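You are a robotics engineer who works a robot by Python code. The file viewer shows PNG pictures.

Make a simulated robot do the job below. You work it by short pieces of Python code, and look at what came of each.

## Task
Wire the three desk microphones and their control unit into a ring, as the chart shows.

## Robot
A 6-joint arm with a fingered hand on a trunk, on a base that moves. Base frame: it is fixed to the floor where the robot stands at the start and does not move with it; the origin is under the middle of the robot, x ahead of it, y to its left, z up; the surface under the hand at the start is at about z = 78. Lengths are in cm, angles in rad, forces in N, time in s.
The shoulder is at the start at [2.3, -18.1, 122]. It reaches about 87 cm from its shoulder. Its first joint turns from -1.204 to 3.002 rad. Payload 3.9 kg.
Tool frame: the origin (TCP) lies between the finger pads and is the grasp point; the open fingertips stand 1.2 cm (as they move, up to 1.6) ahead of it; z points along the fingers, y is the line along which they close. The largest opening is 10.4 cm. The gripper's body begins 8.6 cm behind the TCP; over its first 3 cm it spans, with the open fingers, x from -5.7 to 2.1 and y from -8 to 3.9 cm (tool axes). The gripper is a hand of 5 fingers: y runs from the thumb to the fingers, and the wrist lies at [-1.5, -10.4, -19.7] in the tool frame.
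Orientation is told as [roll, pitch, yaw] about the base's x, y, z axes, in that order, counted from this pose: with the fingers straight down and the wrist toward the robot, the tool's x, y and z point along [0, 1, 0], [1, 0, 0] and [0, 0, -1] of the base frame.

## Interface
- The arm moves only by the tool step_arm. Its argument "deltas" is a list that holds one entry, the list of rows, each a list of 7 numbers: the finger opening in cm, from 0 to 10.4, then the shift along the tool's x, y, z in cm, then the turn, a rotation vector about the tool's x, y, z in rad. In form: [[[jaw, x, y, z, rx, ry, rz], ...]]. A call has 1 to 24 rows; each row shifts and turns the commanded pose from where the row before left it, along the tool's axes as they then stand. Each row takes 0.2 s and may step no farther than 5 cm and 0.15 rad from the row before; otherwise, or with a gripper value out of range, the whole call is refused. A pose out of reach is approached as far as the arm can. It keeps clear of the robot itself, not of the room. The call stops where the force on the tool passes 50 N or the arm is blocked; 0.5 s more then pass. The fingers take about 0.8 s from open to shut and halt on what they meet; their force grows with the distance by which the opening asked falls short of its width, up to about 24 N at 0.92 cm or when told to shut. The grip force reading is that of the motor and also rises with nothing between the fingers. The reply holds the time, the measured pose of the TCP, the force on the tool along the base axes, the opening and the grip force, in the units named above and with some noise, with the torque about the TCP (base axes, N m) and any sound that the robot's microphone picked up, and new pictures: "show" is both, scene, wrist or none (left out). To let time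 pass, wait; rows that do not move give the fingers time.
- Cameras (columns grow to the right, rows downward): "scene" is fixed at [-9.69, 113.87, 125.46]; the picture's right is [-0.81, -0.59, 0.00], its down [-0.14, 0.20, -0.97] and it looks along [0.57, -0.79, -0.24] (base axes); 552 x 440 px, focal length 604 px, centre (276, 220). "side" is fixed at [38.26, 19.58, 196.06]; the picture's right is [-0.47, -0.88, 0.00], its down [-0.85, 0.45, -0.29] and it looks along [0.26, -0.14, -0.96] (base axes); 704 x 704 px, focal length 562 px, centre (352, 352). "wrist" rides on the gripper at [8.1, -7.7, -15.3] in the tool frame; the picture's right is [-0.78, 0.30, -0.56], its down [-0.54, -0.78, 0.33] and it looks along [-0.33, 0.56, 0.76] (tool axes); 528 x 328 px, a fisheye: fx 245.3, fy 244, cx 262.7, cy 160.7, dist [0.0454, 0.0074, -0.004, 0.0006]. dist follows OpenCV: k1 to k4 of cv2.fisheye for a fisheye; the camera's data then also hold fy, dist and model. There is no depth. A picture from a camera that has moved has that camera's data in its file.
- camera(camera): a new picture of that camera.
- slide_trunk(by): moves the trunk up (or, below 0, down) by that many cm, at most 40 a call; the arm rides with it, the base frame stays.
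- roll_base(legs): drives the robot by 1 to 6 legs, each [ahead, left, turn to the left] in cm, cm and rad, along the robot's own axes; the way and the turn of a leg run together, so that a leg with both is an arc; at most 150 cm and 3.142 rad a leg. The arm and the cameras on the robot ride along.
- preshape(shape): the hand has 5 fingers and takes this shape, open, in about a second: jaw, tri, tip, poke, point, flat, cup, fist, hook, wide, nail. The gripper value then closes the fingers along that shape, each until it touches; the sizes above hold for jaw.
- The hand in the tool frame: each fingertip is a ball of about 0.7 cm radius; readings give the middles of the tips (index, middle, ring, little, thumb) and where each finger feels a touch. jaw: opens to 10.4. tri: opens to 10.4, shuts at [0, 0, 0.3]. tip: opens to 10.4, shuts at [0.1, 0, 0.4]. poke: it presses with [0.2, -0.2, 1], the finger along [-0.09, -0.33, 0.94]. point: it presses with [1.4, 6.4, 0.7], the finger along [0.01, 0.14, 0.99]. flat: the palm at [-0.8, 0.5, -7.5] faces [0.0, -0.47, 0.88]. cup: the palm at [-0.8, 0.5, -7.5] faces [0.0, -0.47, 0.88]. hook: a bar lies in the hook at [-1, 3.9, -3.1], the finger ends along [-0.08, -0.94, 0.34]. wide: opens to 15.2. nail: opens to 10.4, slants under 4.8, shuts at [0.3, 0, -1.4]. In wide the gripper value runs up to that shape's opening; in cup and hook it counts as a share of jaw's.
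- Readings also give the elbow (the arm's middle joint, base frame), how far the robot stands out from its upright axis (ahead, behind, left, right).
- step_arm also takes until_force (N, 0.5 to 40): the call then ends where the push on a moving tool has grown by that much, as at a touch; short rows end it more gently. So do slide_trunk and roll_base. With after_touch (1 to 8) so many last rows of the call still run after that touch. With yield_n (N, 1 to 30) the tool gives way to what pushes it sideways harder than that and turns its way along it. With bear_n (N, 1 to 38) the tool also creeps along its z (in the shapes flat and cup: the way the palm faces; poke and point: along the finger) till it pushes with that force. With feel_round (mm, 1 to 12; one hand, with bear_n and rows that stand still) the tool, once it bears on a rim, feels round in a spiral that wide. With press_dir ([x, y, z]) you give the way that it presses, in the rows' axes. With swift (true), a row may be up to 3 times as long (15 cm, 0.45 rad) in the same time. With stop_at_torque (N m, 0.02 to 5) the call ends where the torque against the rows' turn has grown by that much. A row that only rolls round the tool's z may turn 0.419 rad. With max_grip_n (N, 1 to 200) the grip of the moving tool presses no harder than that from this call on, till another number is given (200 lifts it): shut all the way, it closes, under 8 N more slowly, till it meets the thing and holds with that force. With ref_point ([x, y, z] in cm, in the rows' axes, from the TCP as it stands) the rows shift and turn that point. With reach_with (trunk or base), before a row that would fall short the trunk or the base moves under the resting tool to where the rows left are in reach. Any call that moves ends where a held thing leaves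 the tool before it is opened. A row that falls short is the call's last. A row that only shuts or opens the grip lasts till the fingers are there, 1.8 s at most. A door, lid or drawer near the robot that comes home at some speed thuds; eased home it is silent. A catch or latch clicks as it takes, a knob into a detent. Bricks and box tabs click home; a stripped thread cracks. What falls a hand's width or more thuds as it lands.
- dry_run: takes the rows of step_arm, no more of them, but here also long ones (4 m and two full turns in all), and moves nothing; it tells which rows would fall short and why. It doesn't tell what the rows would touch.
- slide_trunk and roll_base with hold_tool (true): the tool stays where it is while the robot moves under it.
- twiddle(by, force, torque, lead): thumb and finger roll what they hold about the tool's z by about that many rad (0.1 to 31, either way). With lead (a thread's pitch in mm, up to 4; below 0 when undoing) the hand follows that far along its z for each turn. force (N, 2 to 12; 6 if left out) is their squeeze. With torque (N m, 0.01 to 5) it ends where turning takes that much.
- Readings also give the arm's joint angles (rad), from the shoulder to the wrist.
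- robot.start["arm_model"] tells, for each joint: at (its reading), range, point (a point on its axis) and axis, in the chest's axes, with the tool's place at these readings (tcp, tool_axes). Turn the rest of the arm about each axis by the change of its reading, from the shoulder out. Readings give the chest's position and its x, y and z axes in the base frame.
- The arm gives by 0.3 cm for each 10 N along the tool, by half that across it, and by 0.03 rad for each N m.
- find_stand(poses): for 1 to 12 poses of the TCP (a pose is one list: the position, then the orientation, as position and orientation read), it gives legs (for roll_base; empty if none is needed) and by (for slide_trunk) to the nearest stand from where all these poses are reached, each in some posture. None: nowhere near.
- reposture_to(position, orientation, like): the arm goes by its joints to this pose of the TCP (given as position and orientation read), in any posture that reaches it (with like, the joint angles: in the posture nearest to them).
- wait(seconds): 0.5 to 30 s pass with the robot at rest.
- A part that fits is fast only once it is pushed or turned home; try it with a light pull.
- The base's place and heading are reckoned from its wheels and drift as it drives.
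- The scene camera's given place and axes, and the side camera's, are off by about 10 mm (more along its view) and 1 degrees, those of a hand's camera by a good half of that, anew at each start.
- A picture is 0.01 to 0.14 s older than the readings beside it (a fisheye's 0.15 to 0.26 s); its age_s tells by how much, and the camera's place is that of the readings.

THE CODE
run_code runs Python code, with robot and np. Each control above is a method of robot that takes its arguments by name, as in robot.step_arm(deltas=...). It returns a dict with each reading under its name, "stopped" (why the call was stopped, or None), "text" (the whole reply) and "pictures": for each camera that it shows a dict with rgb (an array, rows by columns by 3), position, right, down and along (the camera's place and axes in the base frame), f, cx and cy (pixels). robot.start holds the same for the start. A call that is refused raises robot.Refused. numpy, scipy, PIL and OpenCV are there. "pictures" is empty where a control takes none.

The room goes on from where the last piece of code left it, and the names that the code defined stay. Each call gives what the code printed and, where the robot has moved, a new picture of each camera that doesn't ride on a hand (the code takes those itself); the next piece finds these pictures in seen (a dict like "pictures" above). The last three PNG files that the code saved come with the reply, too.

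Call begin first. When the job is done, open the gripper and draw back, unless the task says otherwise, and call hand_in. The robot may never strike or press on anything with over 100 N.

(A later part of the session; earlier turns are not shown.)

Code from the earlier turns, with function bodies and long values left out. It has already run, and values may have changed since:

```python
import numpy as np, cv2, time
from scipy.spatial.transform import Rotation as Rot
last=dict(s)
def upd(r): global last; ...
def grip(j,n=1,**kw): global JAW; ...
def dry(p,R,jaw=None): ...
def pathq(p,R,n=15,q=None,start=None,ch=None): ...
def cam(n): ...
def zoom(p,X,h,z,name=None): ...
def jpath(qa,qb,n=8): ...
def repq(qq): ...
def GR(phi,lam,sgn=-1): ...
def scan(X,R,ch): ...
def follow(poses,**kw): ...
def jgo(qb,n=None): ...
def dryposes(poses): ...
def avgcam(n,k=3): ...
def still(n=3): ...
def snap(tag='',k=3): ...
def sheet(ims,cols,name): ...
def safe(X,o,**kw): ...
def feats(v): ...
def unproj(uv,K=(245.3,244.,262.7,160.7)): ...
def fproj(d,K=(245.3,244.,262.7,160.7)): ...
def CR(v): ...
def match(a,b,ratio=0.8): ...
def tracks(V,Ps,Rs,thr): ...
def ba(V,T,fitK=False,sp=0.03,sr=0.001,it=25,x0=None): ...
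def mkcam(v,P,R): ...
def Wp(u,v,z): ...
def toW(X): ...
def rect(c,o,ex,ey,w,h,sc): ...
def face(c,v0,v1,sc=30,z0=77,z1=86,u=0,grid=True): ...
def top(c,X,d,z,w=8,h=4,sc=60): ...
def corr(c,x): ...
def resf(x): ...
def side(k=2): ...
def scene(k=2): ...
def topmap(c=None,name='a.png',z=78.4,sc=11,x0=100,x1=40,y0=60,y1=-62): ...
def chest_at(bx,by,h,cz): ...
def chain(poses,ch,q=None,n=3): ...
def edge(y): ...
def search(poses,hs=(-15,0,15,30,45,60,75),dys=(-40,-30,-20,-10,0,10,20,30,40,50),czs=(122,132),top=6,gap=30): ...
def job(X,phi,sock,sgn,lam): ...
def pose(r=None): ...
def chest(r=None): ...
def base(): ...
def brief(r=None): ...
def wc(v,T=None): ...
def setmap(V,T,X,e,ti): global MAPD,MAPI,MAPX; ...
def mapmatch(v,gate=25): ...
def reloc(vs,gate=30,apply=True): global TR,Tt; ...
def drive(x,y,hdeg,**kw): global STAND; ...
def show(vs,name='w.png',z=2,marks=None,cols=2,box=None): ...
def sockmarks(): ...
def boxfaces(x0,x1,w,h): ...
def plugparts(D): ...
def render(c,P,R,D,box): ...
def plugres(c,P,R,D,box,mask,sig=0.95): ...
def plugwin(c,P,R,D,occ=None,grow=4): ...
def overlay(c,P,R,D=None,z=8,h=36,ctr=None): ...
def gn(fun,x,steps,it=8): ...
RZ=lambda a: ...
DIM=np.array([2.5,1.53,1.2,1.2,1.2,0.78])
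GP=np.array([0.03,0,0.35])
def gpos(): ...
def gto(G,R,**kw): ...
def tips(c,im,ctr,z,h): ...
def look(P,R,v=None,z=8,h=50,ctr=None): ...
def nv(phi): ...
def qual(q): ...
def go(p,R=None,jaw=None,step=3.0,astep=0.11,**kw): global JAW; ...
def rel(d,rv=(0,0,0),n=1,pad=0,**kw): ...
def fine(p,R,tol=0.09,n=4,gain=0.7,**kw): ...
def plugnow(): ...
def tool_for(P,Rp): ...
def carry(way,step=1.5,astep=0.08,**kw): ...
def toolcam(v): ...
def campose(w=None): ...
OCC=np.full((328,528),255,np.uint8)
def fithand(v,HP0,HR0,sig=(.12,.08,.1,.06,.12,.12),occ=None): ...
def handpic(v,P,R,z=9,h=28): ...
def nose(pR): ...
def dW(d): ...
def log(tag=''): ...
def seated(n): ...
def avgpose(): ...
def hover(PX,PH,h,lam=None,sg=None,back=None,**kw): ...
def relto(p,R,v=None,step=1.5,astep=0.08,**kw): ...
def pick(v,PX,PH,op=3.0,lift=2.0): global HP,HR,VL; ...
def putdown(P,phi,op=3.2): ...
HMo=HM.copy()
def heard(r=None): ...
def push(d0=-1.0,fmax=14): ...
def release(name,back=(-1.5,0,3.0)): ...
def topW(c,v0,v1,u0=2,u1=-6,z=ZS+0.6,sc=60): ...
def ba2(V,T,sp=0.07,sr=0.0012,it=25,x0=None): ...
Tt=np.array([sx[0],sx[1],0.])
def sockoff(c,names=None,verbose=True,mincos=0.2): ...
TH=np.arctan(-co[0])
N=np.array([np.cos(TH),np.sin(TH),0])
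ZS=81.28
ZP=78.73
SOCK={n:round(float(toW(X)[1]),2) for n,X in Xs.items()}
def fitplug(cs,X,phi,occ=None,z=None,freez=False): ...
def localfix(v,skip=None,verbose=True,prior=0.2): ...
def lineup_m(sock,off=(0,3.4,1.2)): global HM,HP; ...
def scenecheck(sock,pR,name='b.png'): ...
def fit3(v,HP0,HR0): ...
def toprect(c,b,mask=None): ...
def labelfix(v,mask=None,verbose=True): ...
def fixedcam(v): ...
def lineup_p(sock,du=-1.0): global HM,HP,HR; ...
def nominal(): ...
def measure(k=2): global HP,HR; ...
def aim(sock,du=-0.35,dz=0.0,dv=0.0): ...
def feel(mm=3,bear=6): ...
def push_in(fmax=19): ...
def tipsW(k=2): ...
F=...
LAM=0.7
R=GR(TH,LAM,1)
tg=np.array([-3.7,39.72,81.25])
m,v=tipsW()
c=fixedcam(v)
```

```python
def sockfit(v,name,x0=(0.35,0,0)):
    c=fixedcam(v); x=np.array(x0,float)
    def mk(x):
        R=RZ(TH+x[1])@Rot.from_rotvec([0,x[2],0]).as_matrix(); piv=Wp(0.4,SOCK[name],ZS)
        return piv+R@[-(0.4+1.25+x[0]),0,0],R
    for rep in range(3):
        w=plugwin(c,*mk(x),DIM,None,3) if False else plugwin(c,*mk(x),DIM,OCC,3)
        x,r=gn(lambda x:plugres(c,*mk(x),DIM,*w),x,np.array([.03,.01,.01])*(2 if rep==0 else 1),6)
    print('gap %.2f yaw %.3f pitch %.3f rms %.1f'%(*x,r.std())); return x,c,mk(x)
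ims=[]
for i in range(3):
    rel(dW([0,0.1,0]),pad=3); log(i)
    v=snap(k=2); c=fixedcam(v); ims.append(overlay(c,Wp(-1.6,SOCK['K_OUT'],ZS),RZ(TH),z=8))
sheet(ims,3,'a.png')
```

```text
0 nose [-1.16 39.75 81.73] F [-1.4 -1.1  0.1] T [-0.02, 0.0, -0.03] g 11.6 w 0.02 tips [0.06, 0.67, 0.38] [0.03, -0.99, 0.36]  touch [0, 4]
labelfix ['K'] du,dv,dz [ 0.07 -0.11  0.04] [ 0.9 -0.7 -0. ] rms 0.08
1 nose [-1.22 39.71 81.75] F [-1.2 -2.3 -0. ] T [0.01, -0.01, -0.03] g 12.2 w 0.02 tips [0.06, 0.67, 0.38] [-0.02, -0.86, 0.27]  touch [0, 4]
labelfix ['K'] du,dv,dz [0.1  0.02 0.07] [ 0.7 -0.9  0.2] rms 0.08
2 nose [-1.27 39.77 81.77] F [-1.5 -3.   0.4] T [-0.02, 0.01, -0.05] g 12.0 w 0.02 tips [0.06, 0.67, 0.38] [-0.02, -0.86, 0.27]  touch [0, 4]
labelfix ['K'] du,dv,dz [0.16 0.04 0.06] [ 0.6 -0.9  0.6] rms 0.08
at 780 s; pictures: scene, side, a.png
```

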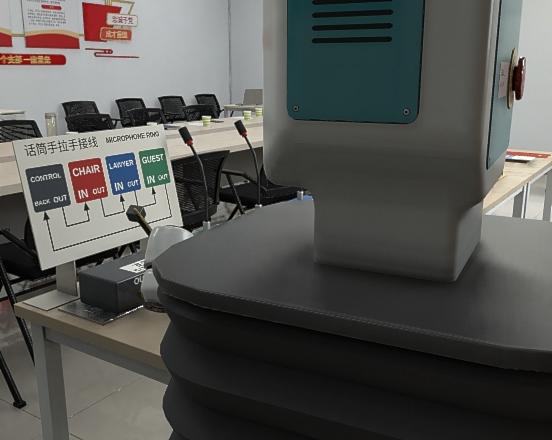

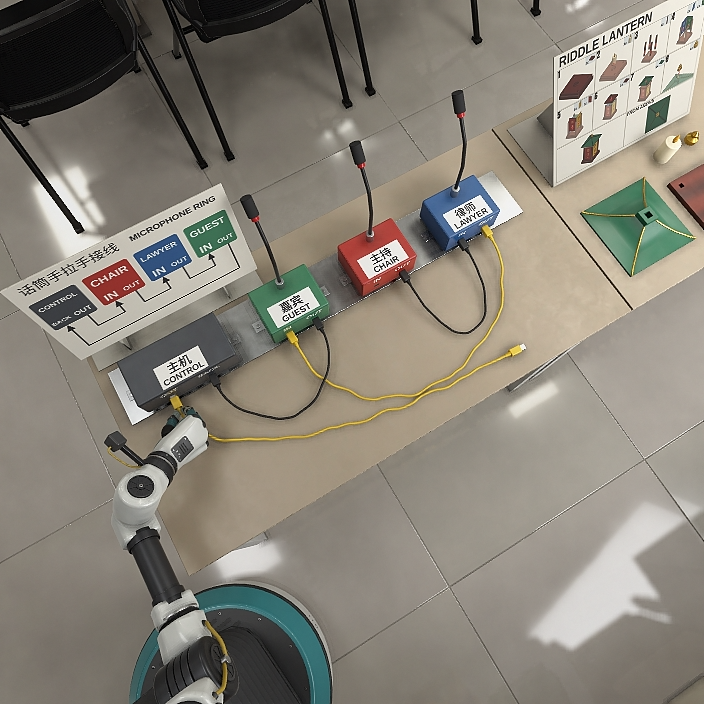

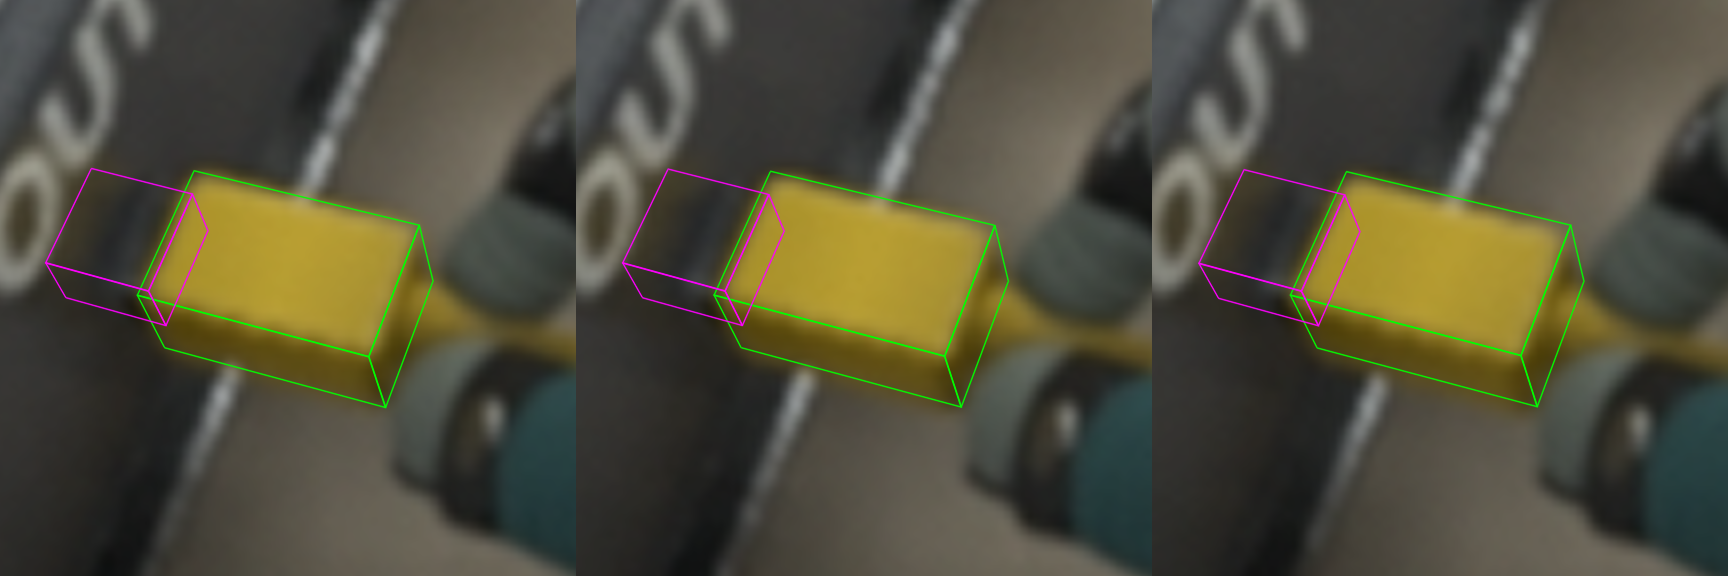

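```python
rel(dW([0.1,-0.1,0]),pad=3); F=log('start'); ok=False
for i in range(24):
    rel(dW([0.15,np.clip(0.03*(F[1]+0.5),-.05,.05),np.clip(0.03*(F[2]+0.05*F[0]),-.05,.05)]),pad=3); F=log(i)
    if heard(): print('HEARD',heard()); ok=True; break
    if F[0]<-23 or np.hypot(F[1],F[2])>6 or last['gripper_width']>0.7: print('limit'); break
m,v=tipsW(); c=fixedcam(v)
sheet([overlay(c,*seated('K_OUT'),z=8),zoom(c,seated('K_OUT')[0],36,8)],2,'a.png')
```

```text
start nose [-1.25 39.75 81.73] F [-3.1 -1.4  0.1] T [0.05, 0.03, -0.02] g 11.9 w 0.02 tips [0.06, 0.67, 0.38] [0.01, -0.95, 0.29]  touch [0, 4]
0 nose [-1.18 39.74 81.69] F [-5.3 -0.9  0.2] T [-0.02, 0.01, -0.03] g 11.8 w 0.02 tips [0.06, 0.67, 0.38] [0.01, -0.95, 0.29]  touch [0, 4]
1 nose [-1.11 39.84 81.67] F [-7.  -0.9  0.2] T [0.01, 0.01, -0.03] g 11.9 w 0.02 tips [0.06, 0.67, 0.38] [0.06, -0.96, 0.28]  touch [0, 4]
2 nose [-0.93 39.7  81.67] F [-8.8 -1.   0.4] T [0.0, 0.03, -0.02] g 11.3 w 0.02 tips [0.06, 0.67, 0.38] [-0.08, -0.92, 0.33]  touch [0, 4]
3 nose [-0.95 39.59 81.61] F [-10.9  -1.5   0.7] T [0.02, 0.07, -0.03] g 12.3 w 0.02 tips [0.06, 0.67, 0.38] [-0.08, -0.92, 0.33]  touch [0, 4]
4 nose [-0.85 39.64 81.53] F [-11.4  -1.9   1.1] T [0.01, 0.04, -0.03] g 12.3 w 0.02 tips [0.06, 0.67, 0.38] [-0.08, -0.92, 0.33]  touch [0, 4]
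5 nose [-0.78 39.49 81.69] F [-12.9  -1.5   1.6] T [-0.01, 0.04, -0.05] g 11.9 w 0.0 tips [0.06, 0.67, 0.38] [-0.18, -0.88, 0.27]  touch [0, 4]
6 nose [-0.68 39.51 81.61] F [-13.6  -1.7   1.8] T [-0.01, 0.06, -0.04] g 11.8 w 0.0 tips [0.06, 0.67, 0.38] [-0.18, -0.88, 0.27]  touch [0, 4]
7 nose [-0.59 39.39 81.76] F [-16.3  -1.1   2.6] T [0.04, 0.07, -0.08] g 11.9 w 0.0 tips [0.06, 0.67, 0.38] [-0.32, -0.91, 0.31]  touch [0, 4]
8 nose [-0.56 39.44 81.56] F [-17.9  -1.1   2.8] T [0.01, 0.09, -0.09] g 11.5 w 0.0 tips [0.06, 0.67, 0.38] [-0.36, -0.91, 0.33]  touch [0, 4]
9 nose [-0.43 39.45 81.66] F [-20.5  -0.2   2.2] T [0.0, 0.08, -0.1] g 12.1 w 0.0 tips [0.06, 0.67, 0.38] [-0.36, -0.91, 0.33]  touch [0, 4]
10 nose [-0.45 39.44 81.72] F [-21.4  -0.8   2.5] T [0.09, 0.1, -0.12] g 12.1 w 0.0 tips [0.06, 0.67, 0.38] [-0.36, -0.91, 0.33] ['heard: snap'] touch [0, 4]
HEARD ['heard: snap']
tips W [-2.93 38.85 81.33] [-3.28 40.43 81.11] mid [-3.1  39.64 81.22]
labelfix ['K'] du,dv,dz [ 0.2  -0.06  0.02] [ 1.  -0.8  0.4] rms 0.09
at 791 s; pictures: scene, side, a.png
```

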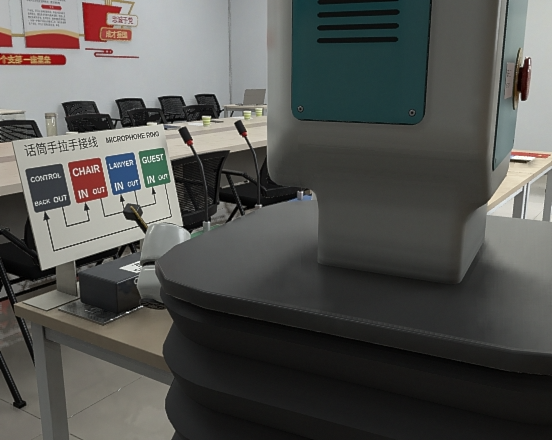

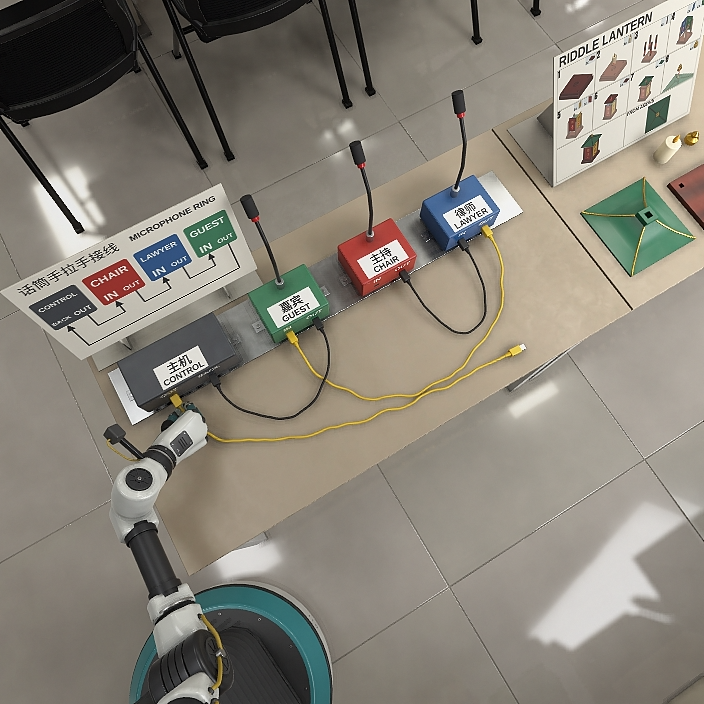

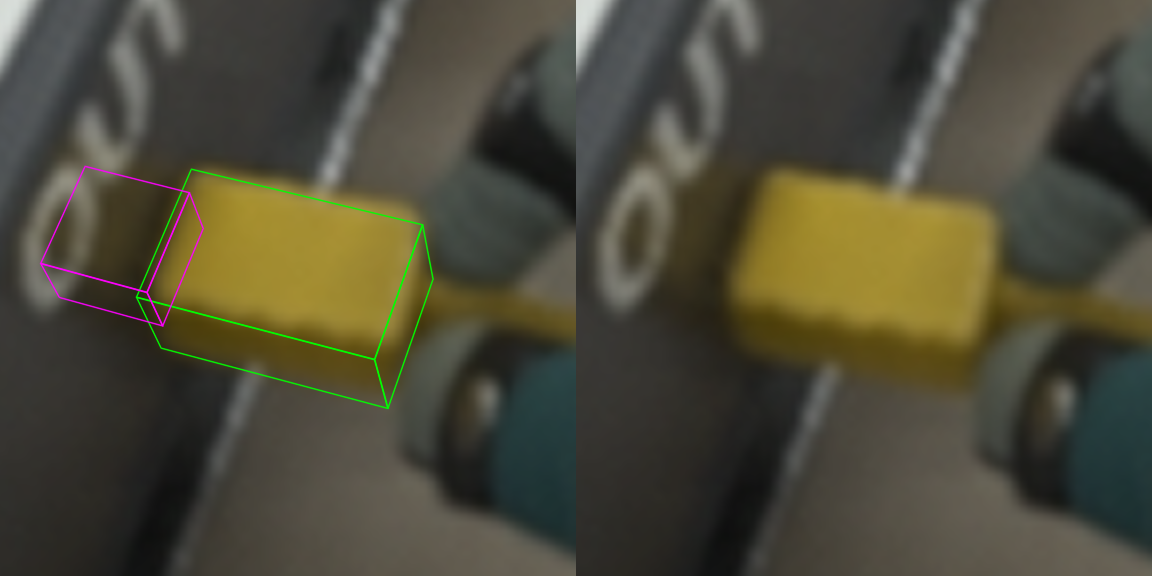

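```python
rel(dW([0,0.15,0.05]),pad=3); log('square')
rel(dW([-0.1,0.12,0.0]),pad=3); log('square')
release('K_OUT',back=(-2.0,0,3.5))
```

```text
square nose [-0.4  39.46 81.83] F [-20.9  -2.3   2.3] T [0.02, 0.04, -0.16] g 11.4 w 0.0 tips [0.11, 0.8, 0.38] [-0.36, -0.91, 0.33]  touch [0, 4]
square nose [-0.35 39.5  81.88] F [-19.6  -3.    2.3] T [0.01, 0.09, -0.15] g 12.0 w 0.0 tips [0.11, 0.8, 0.38] [-0.36, -0.91, 0.33]  touch [0, 4]
ease nose [-0.31 39.59 81.78] F [-13.7  -2.6   1.5] T [-0.01, 0.04, -0.1] g 12.2 w 0.0 tips [0.11, 0.8, 0.38] [-0.35, -0.85, 0.29]  touch [0, 4]
ease nose [-0.41 39.73 81.92] F [-9.1 -2.7  0.3] T [0.02, 0.04, -0.05] g 12.2 w 0.0 tips [0.11, 0.8, 0.38] [-0.35, -0.85, 0.29]  touch [0, 4]
ease nose [-0.46 39.73 81.96] F [-4.5 -4.   1.1] T [0.03, 0.01, -0.11] g 12.4 w 0.0 tips [0.12, 0.79, 0.5] [-0.22, -0.86, 0.3]  touch [0, 4]
ease nose [-0.5  39.76 81.98] F [-1.8 -4.2 -0.2] T [-0.03, 0.02, -0.06] g 12.1 w 0.0 tips [0.12, 0.79, 0.5] [-0.22, -0.86, 0.3]  touch [0, 4]
ease nose [-0.58 39.79 81.79] F [-0.3 -3.5  0. ] T [-0.04, 0.02, -0.06] g 11.8 w 0.0 tips [0.12, 0.79, 0.5] [-0.22, -0.86, 0.3]  touch [0, 4]
ease nose [-0.61 39.78 81.83] F [ 1.2 -3.2 -0.8] T [-0.03, 0.01, -0.06] g 12.7 w 0.0 tips [0.12, 0.79, 0.5] [-0.22, -0.86, 0.3]  touch [0, 4]
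ease nose [-0.71 39.85 82.09] F [ 2.8 -2.9 -1.4] T [0.01, -0.01, -0.03] g 11.9 w 0.0 tips [0.12, 0.79, 0.5] [-0.07, -0.84, 0.29]  touch [0, 4]
rest nose [-0.7  39.85 82.1 ] F [ 2.5 -2.7 -1.2] T [0.0, 0.0, -0.04] g 12.1 w 0.0 tips [0.12, 0.79, 0.5] [-0.23, -0.86, 0.33]  touch [0, 4]
open nose [-0.73 39.93 82.01] F [ 0.5 -0.7 -0.6] T [0.0, 0.01, 0.01] g 0.1 w 3.48 tips [0.02, 2.28, 0.32] [-0.08, -2.32, 0.28]  touch []
t 803.2 p [71.52 39.64 85.24] W [-5.77 39.94 85.24] o [ 0.703  0.002 -1.525] F [0.57, -0.14, -0.05] T [0.0, -0.03, 0.0] w 3.48 g 0.0 stop None q [ 0.18  0.12  0.    1.31 -0.73 -1.05  2.19]
labelfix ['K'] du,dv,dz [ 0.02 -0.16 -0.03] [ 0.1 -0.4  0.2] rms 0.05
at 803 s; pictures: scene, side, a.png
```

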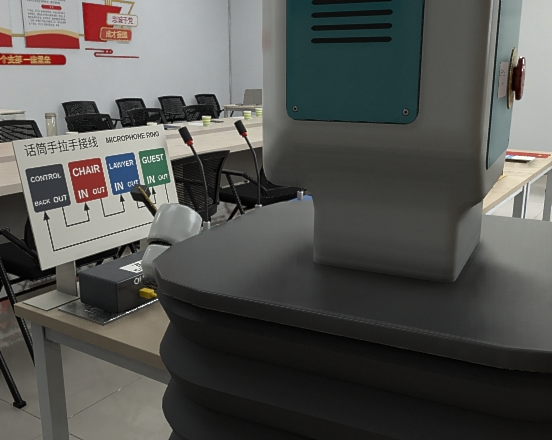

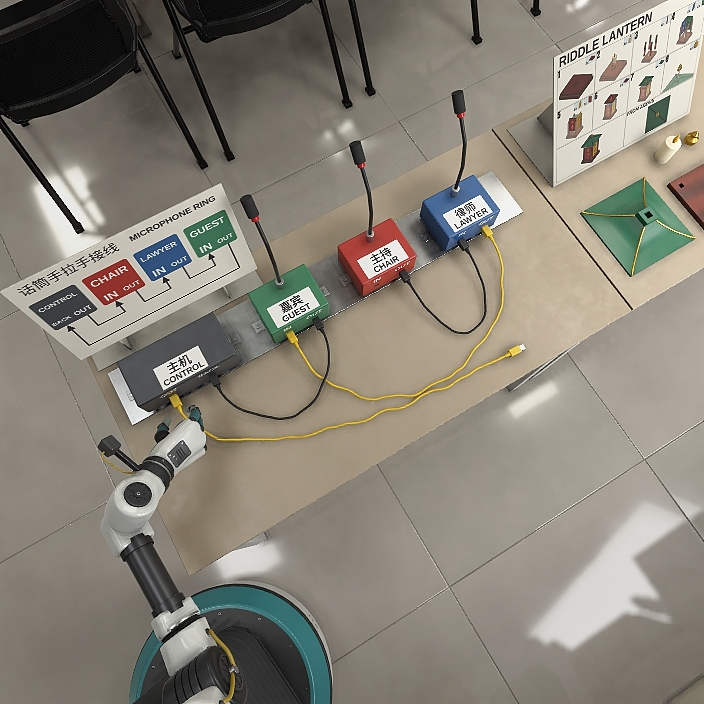

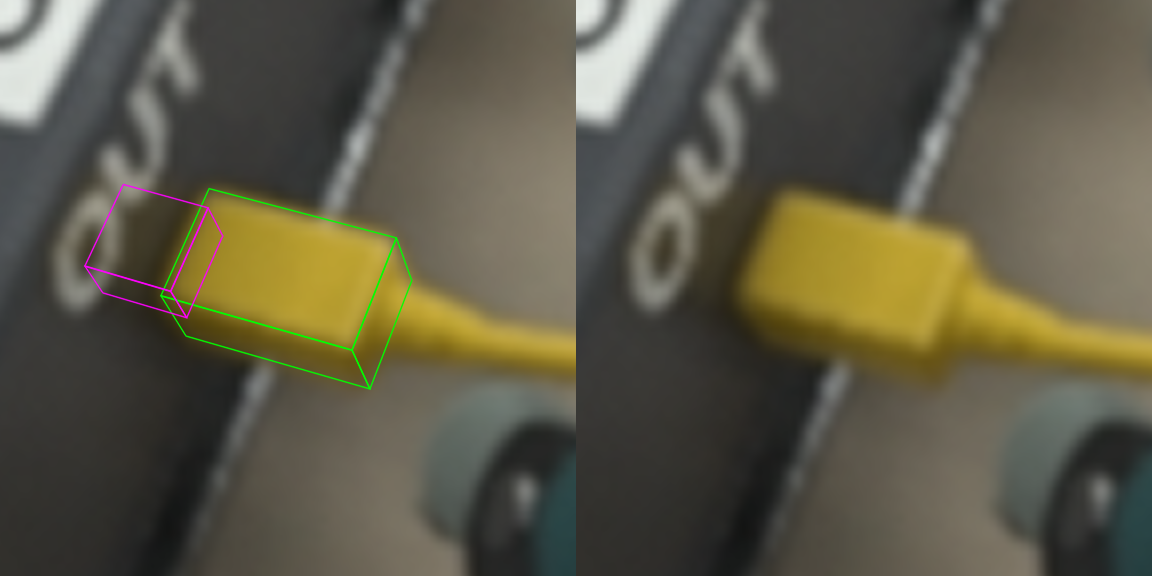

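```python
rel(dW([-3,0,5]),n=4)
print(safe([66,42,93],GR(0.8,0.3,1))); print(safe([63,45,93],[0,-0.4,-0.2])); brief()
topmap(name='c.png')
```

```text
True
True
t 809.1 p [63.01 45.02 92.92] W [-14.02  45.7   92.92] o [ 0.004 -0.403 -0.202] F [0.3, 0.2, 0.2] T [0.01, 0.01, 0.03] w 3.48 g 0.1 stop None q [-0.16  0.19  0.    2.   -0.32 -0.89  0.58]
at 809 s; pictures: scene, side, c.png
```

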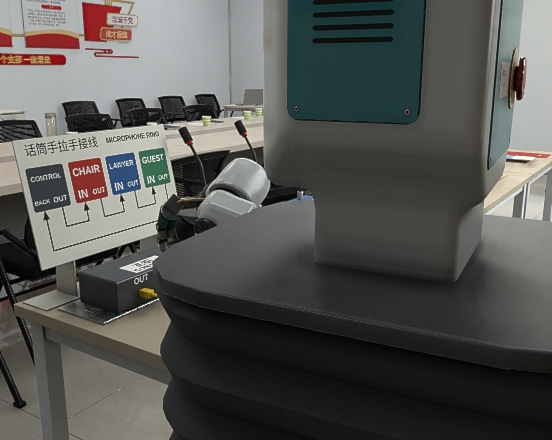

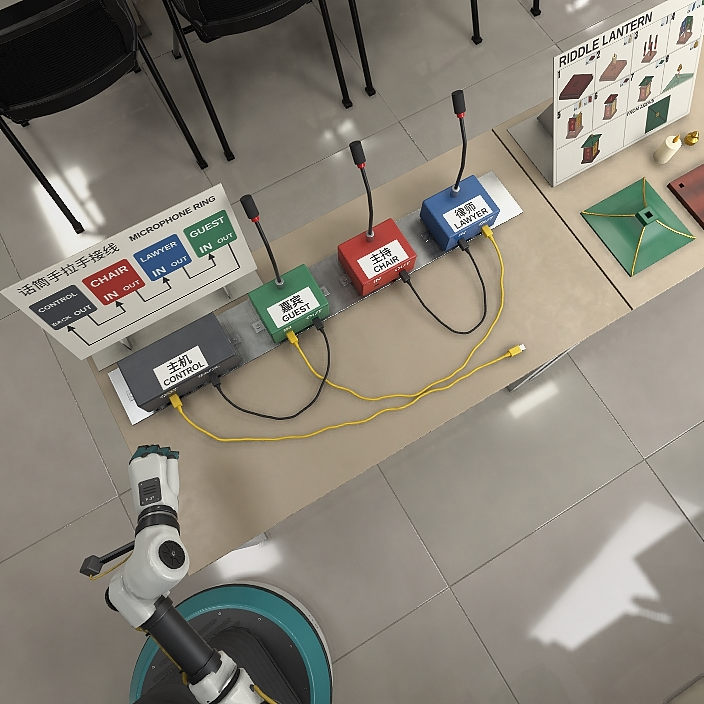

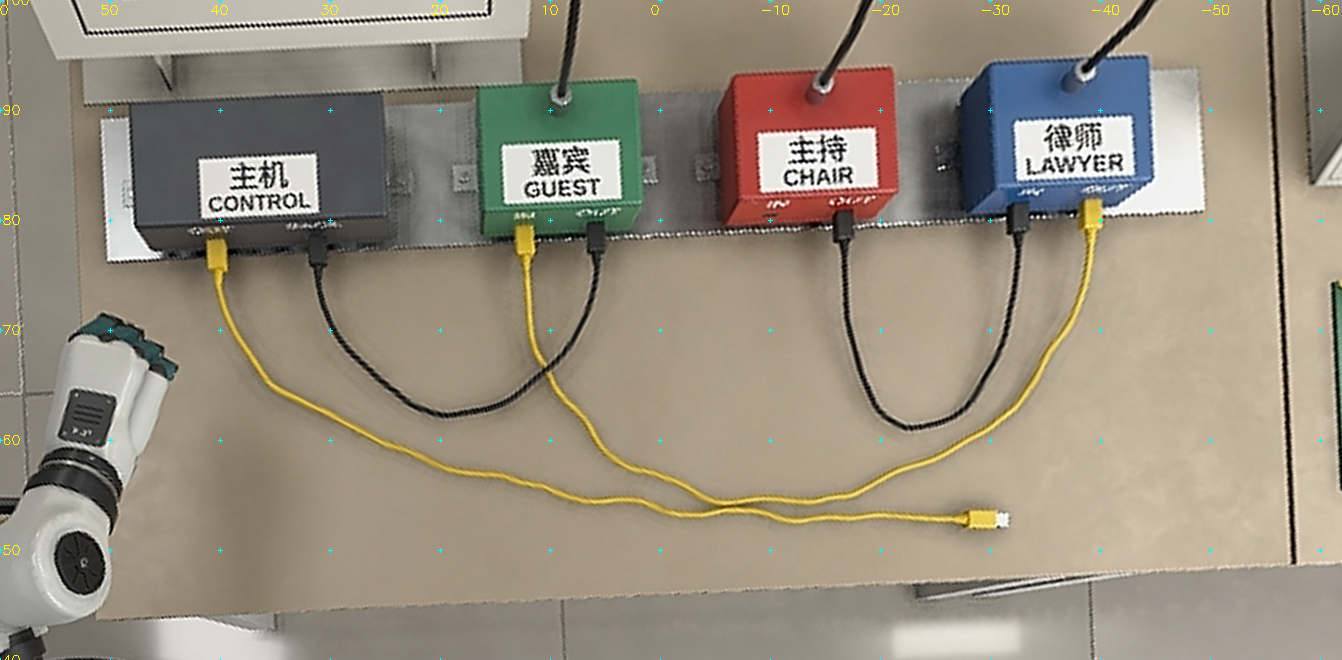

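```python
SG=-1; LAM=0.5; BACK=0.15
X=np.array([52.8,-29.4,78.8]); 
for gap in (30,35,40):
    print('gap',gap); res=search(job(X,-1.57,'C_IN',-1,0.5),hs=(-15,0,15,30,45,60),dys=(-40,-30,-20,-10,0,10,20),czs=(122,132),gap=gap,top=5)
print(base())
```

```text
gap 30
(0.4, 15, 16.1, 0.5, 132) [-0.46  0.18  0.    1.83 -0.57 -0.94  0.45] [ 0.42  0.24  0.    1.21  0.86 -1.15 -1.73]
(0.34, 30, 16.1, 0.5, 132) [-0.73  0.4   0.    1.9  -0.57 -1.04  0.92] [ 0.1   0.58  0.    1.45  1.09 -0.94 -1.5 ]
(0.34, 45, 16.5, -9.5, 132) [-0.76  0.18  0.    1.95 -0.71 -1.2   1.01] [-0.15  0.68  0.    1.63  0.93 -0.71 -1.09]
(0.16, 15, 16.1, 0.5, 122) [-0.46  0.28  0.    2.2  -0.43 -1.25  0.33] [ 0.43  0.3   0.    1.57  0.84 -1.36 -1.47]
(0.07, 30, 16.5, -9.5, 132) [-0.55  0.02  0.    1.88 -0.78 -1.07  0.66] [ 0.21  0.32  0.    1.44  0.78 -1.01 -1.42]
gap 35
(0.47, 30, 11.1, 0.5, 132) [-0.6   0.45  0.    1.82 -0.47 -1.06  0.86] [ 0.31  0.54  0.    1.18  1.12 -0.99 -1.65]
(0.43, 45, 11.5, -9.5, 132) [-0.67  0.31  0.    1.9  -0.58 -1.25  1.01] [ 0.03  0.67  0.    1.42  1.05 -0.76 -1.27]
(0.41, 60, 12.0, -19.5, 132) [-0.65  0.18  0.    1.92 -0.64 -1.44  1.12] [-0.18  0.78  0.    1.51  0.85 -0.56 -0.82]
(0.36, 15, 11.1, 0.5, 132) [-0.31  0.2   0.    1.72 -0.52 -0.97  0.4 ] [ 0.66  0.23  0.    0.81  0.89 -1.08 -1.89]
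(0.28, 15, 11.1, 0.5, 122) [-0.3   0.3   0.    2.09 -0.38 -1.28  0.29] [ 0.61  0.28  0.    1.3   0.84 -1.33 -1.58]
gap 40
(0.5, 45, 6.5, -9.5, 132) [-0.57  0.41  0.    1.82 -0.47 -1.26  1.  ] [ 0.25  0.65  0.    1.14  1.14 -0.83 -1.48]
(0.42, 15, 6.1, 0.5, 122) [-0.14  0.3   0.    1.96 -0.34 -1.28  0.24] [ 0.84  0.25  0.    0.91  0.84 -1.25 -1.74]
(0.41, 60, 7.0, -19.5, 132) [-0.59  0.34  0.    1.86 -0.49 -1.45  1.15] [-0.    0.78  0.    1.29  1.06 -0.61 -1.09]
(0.33, 30, 6.5, -9.5, 132) [-0.29  0.17  0.    1.7  -0.61 -1.14  0.61] [ 0.65  0.33  0.    0.78  0.92 -0.94 -1.75]
(0.31, 30, 6.5, -9.5, 122) [-0.27  0.25  0.    2.07 -0.49 -1.44  0.46] [ 0.58  0.4   0.    1.27  0.84 -1.19 -1.41]
[12.776 69.852  0.177]
at 809 s; pictures: none, as the robot has not moved
```

```python
drive(11.1,0.5,30)
print(safe([66,-8,92],[0,-0.4,-0.3])); v=snap(); reloc([v]); v=snap(); reloc([v])
show([v],marks=sockmarks()); brief()
```

```text
base [11.051  0.966  0.519]
t 815.5 p [66.89 -5.38 92.91] W [-12.41  -4.83  92.91] o [ 0.004 -0.404  0.143] F [-0.3, 0.0, -0.1] T [-0.02, -0.02, -0.01] w 3.48 g 0.0 stop None q [-0.16  0.19  0.    2.   -0.32 -0.89  0.58]
True
reloc n [120] near [1] med 0.05 d [-2.809 -0.251 -0.005] [0.9 0.4 4.2]
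reloc n [132] near [1] med 0.04 d [ 2.688  1.103 -0.004] [-0.1 -0.  -3.9]
t 818.0 p [65.68 -7.03 92.04] W [-13.7   -6.42  92.04] o [ 0.001 -0.402 -0.299] F [0.37, 0.03, 0.1] T [0.02, 0.01, -0.02] w 3.48 g 0.1 stop None q [-0.1   0.02  0.    1.87 -0.79 -1.07  0.96]
at 818 s; pictures: scene, side, w.png
```

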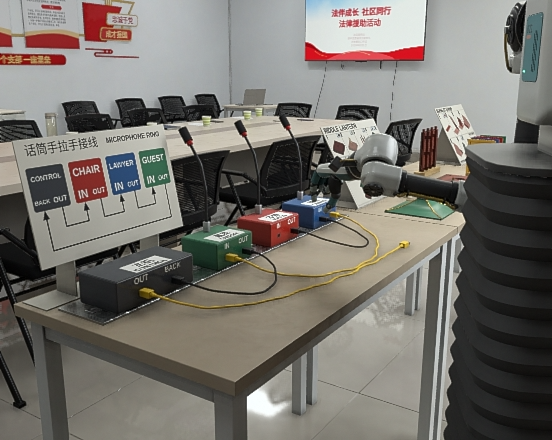

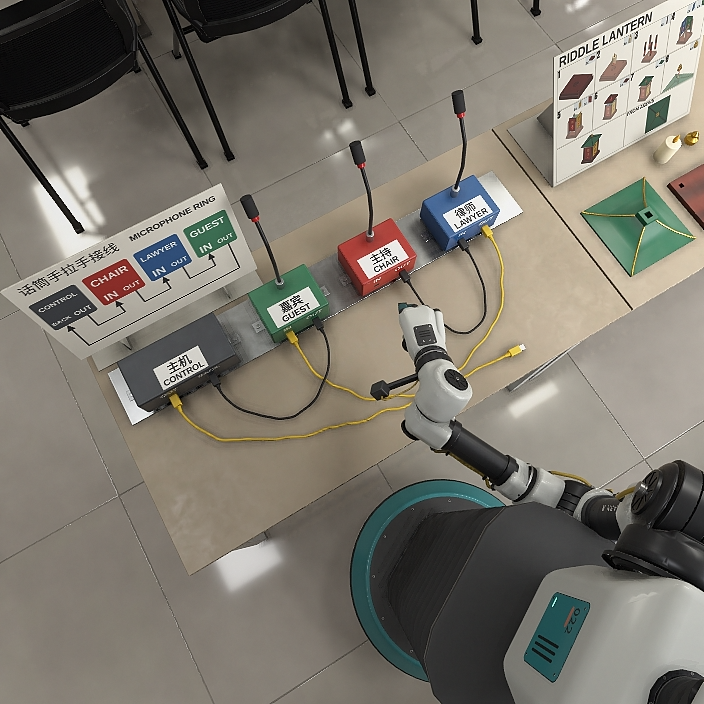

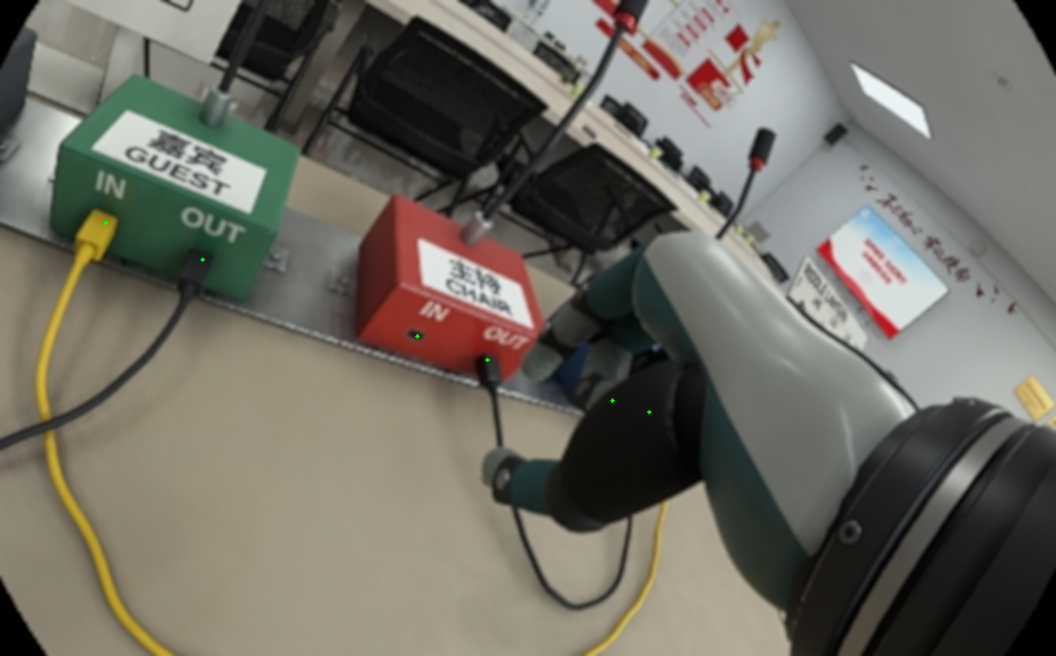

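```python
v=snap(k=2); p0,R0_=campose(v); p1,R1_=labelfix(v,HMo); print((p1-p0).round(2))
Tt=Tt+(p1-p0)
v=snap(k=2); labelfix(v,HMo); localfix(v)
PX=np.array([52.8,-29.4,ZP]); PH=-1.57
print(safe([60,-20,91],GR(-1.2,0.4)))
print(hover(PX,PH,4.5)); brief()
v=snap(k=2); show([v])
sheet([look(PX,RZ(PH),v)],1,'a.png')
```

```text
labelfix ['C', 'G'] du,dv,dz [-0.02 -0.16 -0.01] [ 0.4  0.5 -0.2] rms 0.05
[-0.02 -0.16 -0.02]
labelfix ['C', 'G'] du,dv,dz [ 0.01 -0.01  0.01] [ 0.5  0.4 -0.2] rms 0.05
localfix {'C_IN': [0.04, 0.03, 39.9]} -> du,dv,dz [-0.02 -0.02 -0.01] [-0.   0.1 -0.1]
True
True
t 823.6 p [ 52.7  -28.96  83.49] W [-27.65 -27.75  83.49] o [-0.505  0.001  0.001] F [0.9, 0.0, -0.2] T [-0.02, 0.01, 0.01] w 3.48 g 0.0 stop None q [-0.68  0.6   0.    2.02 -0.37 -1.21  0.89]
at 824 s; pictures: scene, side, w.png, a.png
```

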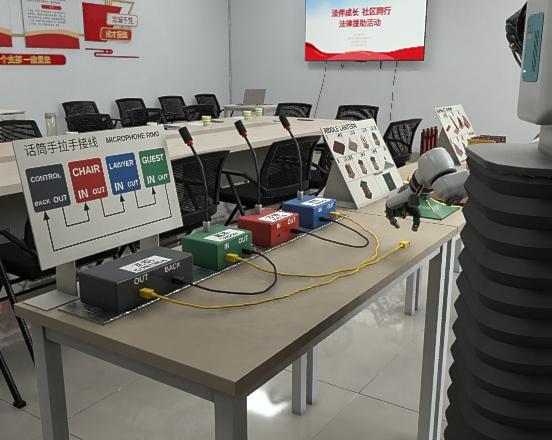

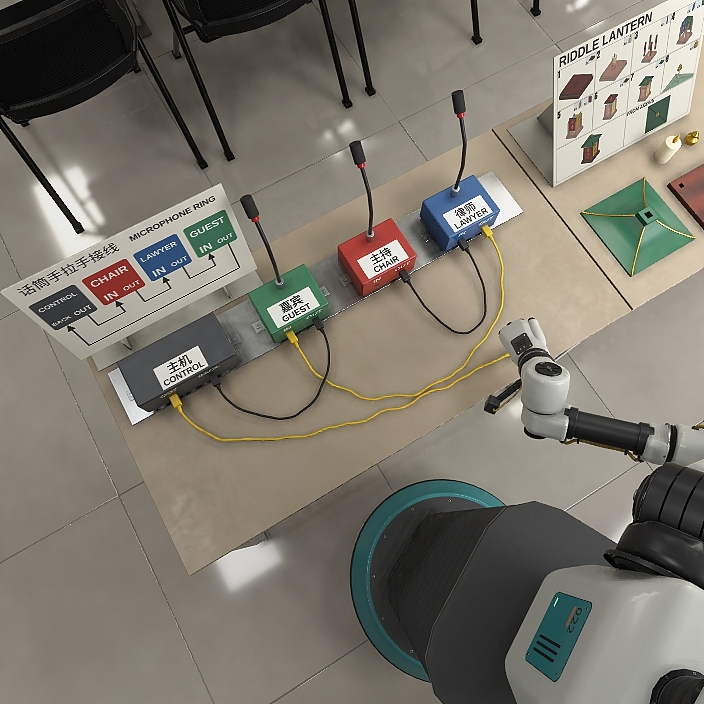

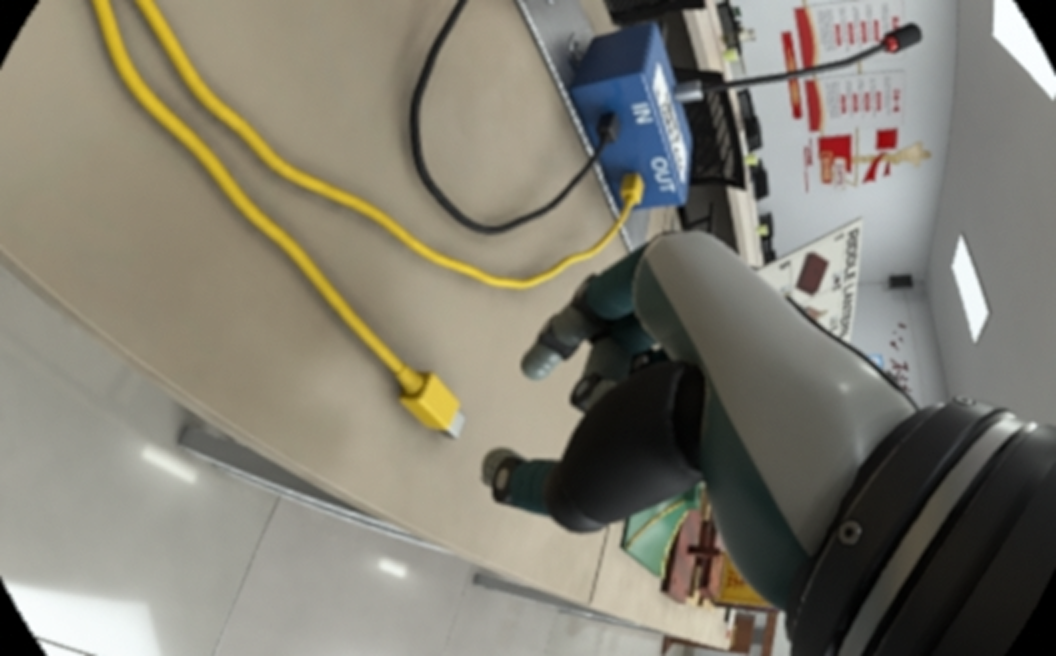

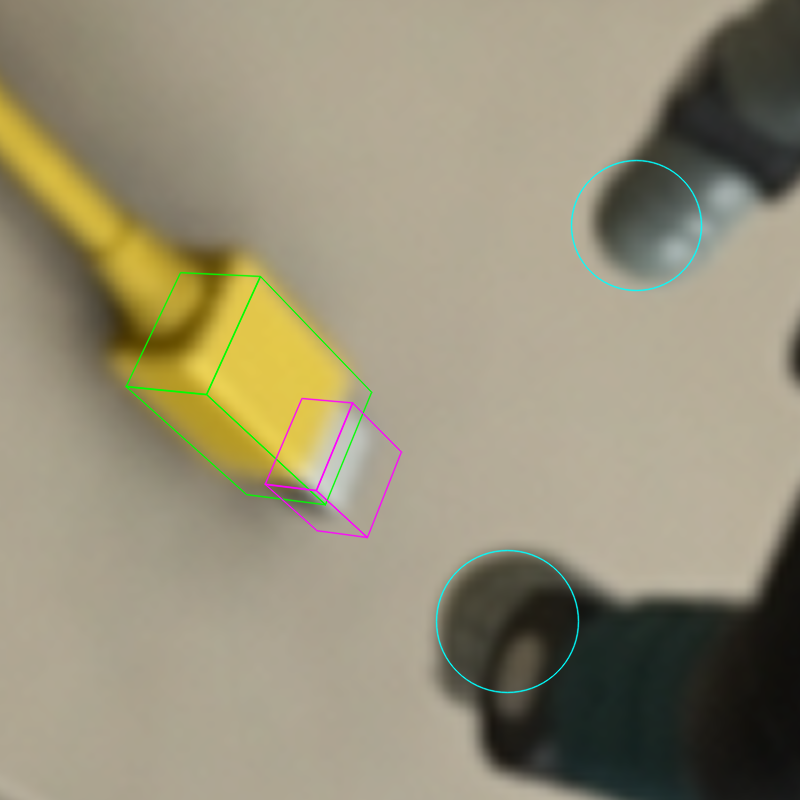

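```python
PX,PH=fitplug([wc(v)],PX+[0,0.4,0],PH)
hover(PX,PH,3.2); upd(robot.wait(seconds=0.6)); v=snap(k=2)
PX,PH=fitplug([wc(v)],PX,PH)
sheet([look(PX,RZ(PH),v)],1,'a.png'); brief()
```

```text
plug [ 52.823 -28.899  -1.621  78.73 ] rms 9.2
plug [ 52.814 -29.023  -1.627  78.73 ] rms 9.1
t 825.8 p [ 52.77 -28.44  82.42] W [-27.55 -27.23  82.42] o [-0.488 -0.001 -0.05 ] F [-0.29, 0.1, -0.25] T [0.01, -0.03, 0.01] w 3.48 g 0.1 stop None q [-0.62  0.53  0.    1.96 -0.39 -1.21  0.88]
at 826 s; pictures: scene, side, a.png
```

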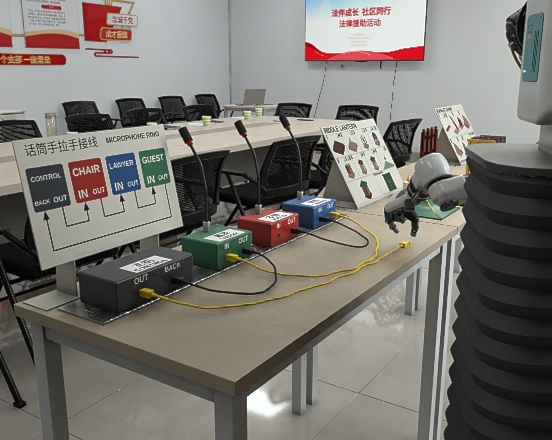

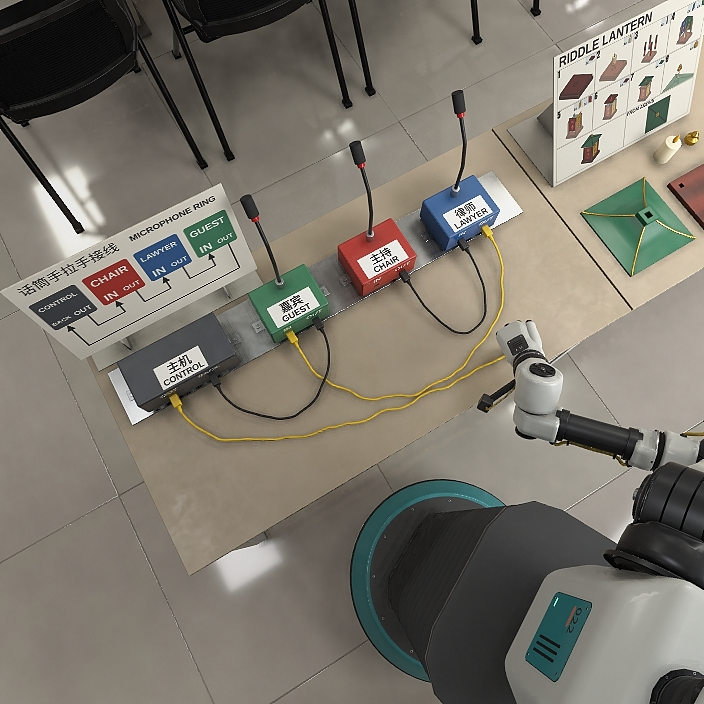

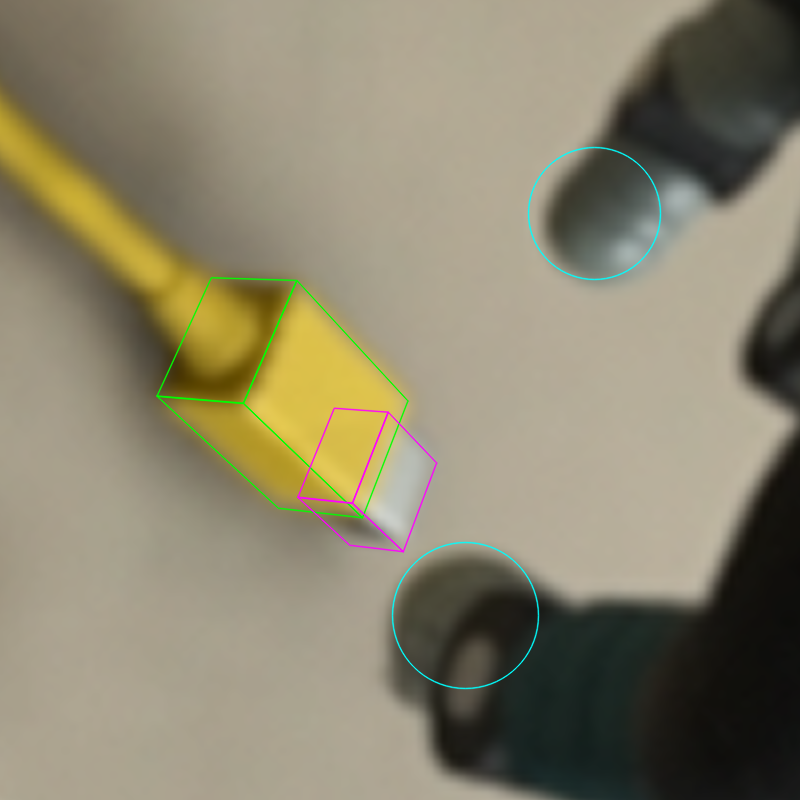

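```python
print(pick(v,PX,PH,op=3.0,lift=2.5))
```

```text
STOP stopped in row 11: the force on the tool changed by as much as was asked; the commanded pose now lies on the row's line, as far along as the tool got
touch G z [ 52.99 -28.9   78.82] [[0.35, 2.39, 1.34], None, None, None, [0.32, -2.68, 1.26]] [-0.9, 0.6, 1.8]
t 835.3 p [ 52.98 -28.68  79.21] W [-27.35 -27.48  79.21] o [-0.504  0.003 -0.06 ] F [-0.52, -1.55, 7.22] T [0.0, 0.1, 0.01] w 1.42 g 18.2 stop None q [-0.56  0.45  0.    1.84 -0.45 -1.14  0.86]
    {'touch': [[0.21, 0.89, 0.27], None, None, None, [0.35, -0.92, 0.48]]}
[0.1, 1.34, 0.31] [0.24, -1.13, 0.26]
HP from table [-0.14 -0.13  0.62]
t 837.7 p [ 53.05 -28.69  81.62] W [-27.28 -27.49  81.62] o [-0.504  0.003 -0.06 ] F [-0.15, 0.04, -0.38] T [0.01, 0.0, 0.0] w 1.38 g 8.4 stop None q [-0.6   0.51  0.    1.93 -0.41 -1.21  0.87]
    {'touch': [[0.16, 0.94, 0.29], None, None, None, [0.14, -0.74, 0.27]]}
HP nominal [-0.01 -0.03  0.69] [0.11, 1.23, 0.4] [0.26, -1.25, 0.34]
True
at 838 s; pictures: scene, side, a.png
```

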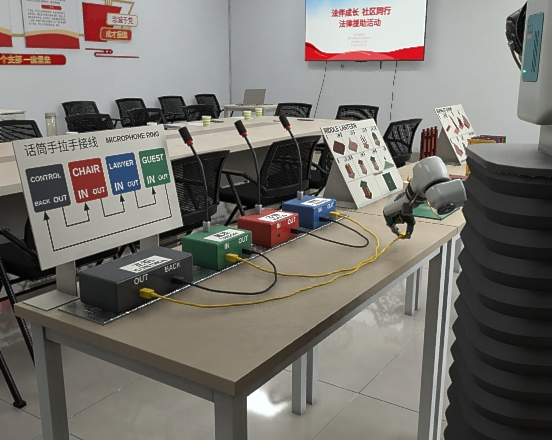

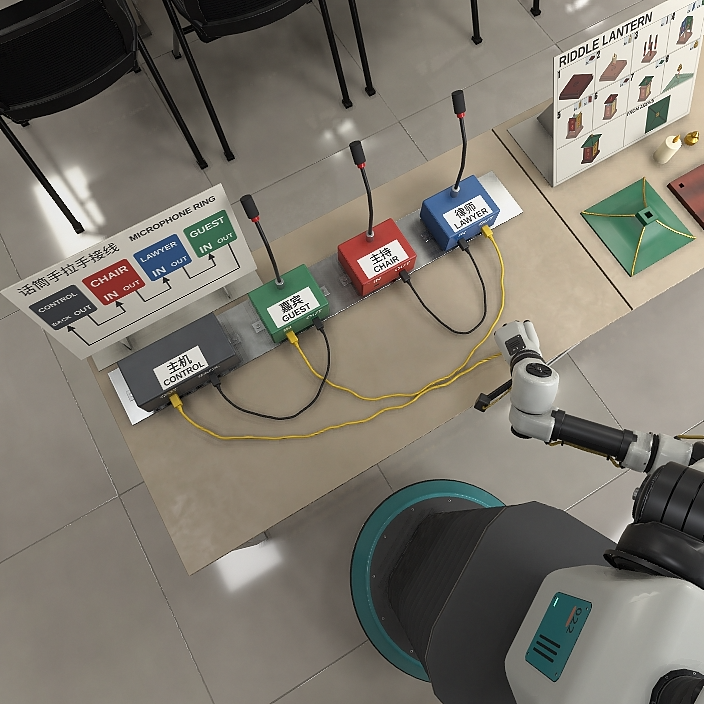

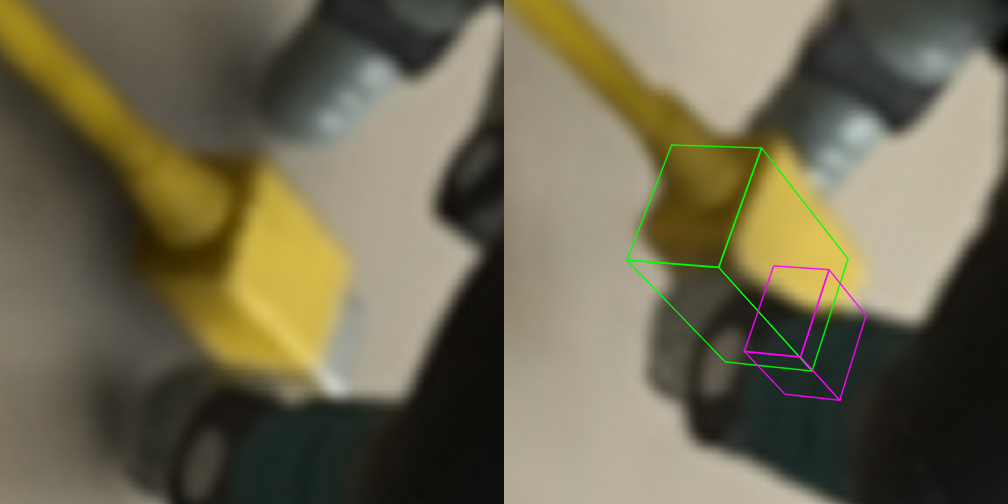

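```python
print(carry([([53.5,-28,83.5],-1.55),([57,-22,84],-1.15),([62,-15,84],-0.6),([67,-11,83.5],-0.15),(Wp(-7,SOCK['C_IN'],82.0),TH)]))
brief(); v=snap(k=2); show([v],marks=sockmarks()); topmap(name='c.png')
```

```text
at [ 53.5 -28.   83.5] -1.55 [0.0, 0.1, -0.3] 1.37 8.3
  at [ 57 -22  84] -1.15 [-0.4, 0.2, -0.6] 1.37 8.3
  at [ 62 -15  84] -0.6 [0.4, 0.2, -0.3] 1.37 8.0
  at [ 67.  -11.   83.5] -0.15 [0.2, -0.3, -0.2] 1.37 8.0
  at [72.5 -9.7 82. ] 0.04 [0.2, 1.4, -0.5] 1.37 8.0
True
t 846.4 p [72.1  -9.48 82.61] W [-7.39 -9.16 82.61] o [-0.497 -0.004  1.608] F [0.2, 1.4, -0.5] T [0.01, -0.02, -0.01] w 1.37 g 8.0 stop None q [ 0.04  0.63  0.    1.55  1.1  -0.93 -1.42]
    {'touch': [[0.11, 0.89, 0.34], None, None, None, [0.05, -0.65, 0.32]]}
at 847 s; pictures: scene, side, w.png, c.png
```

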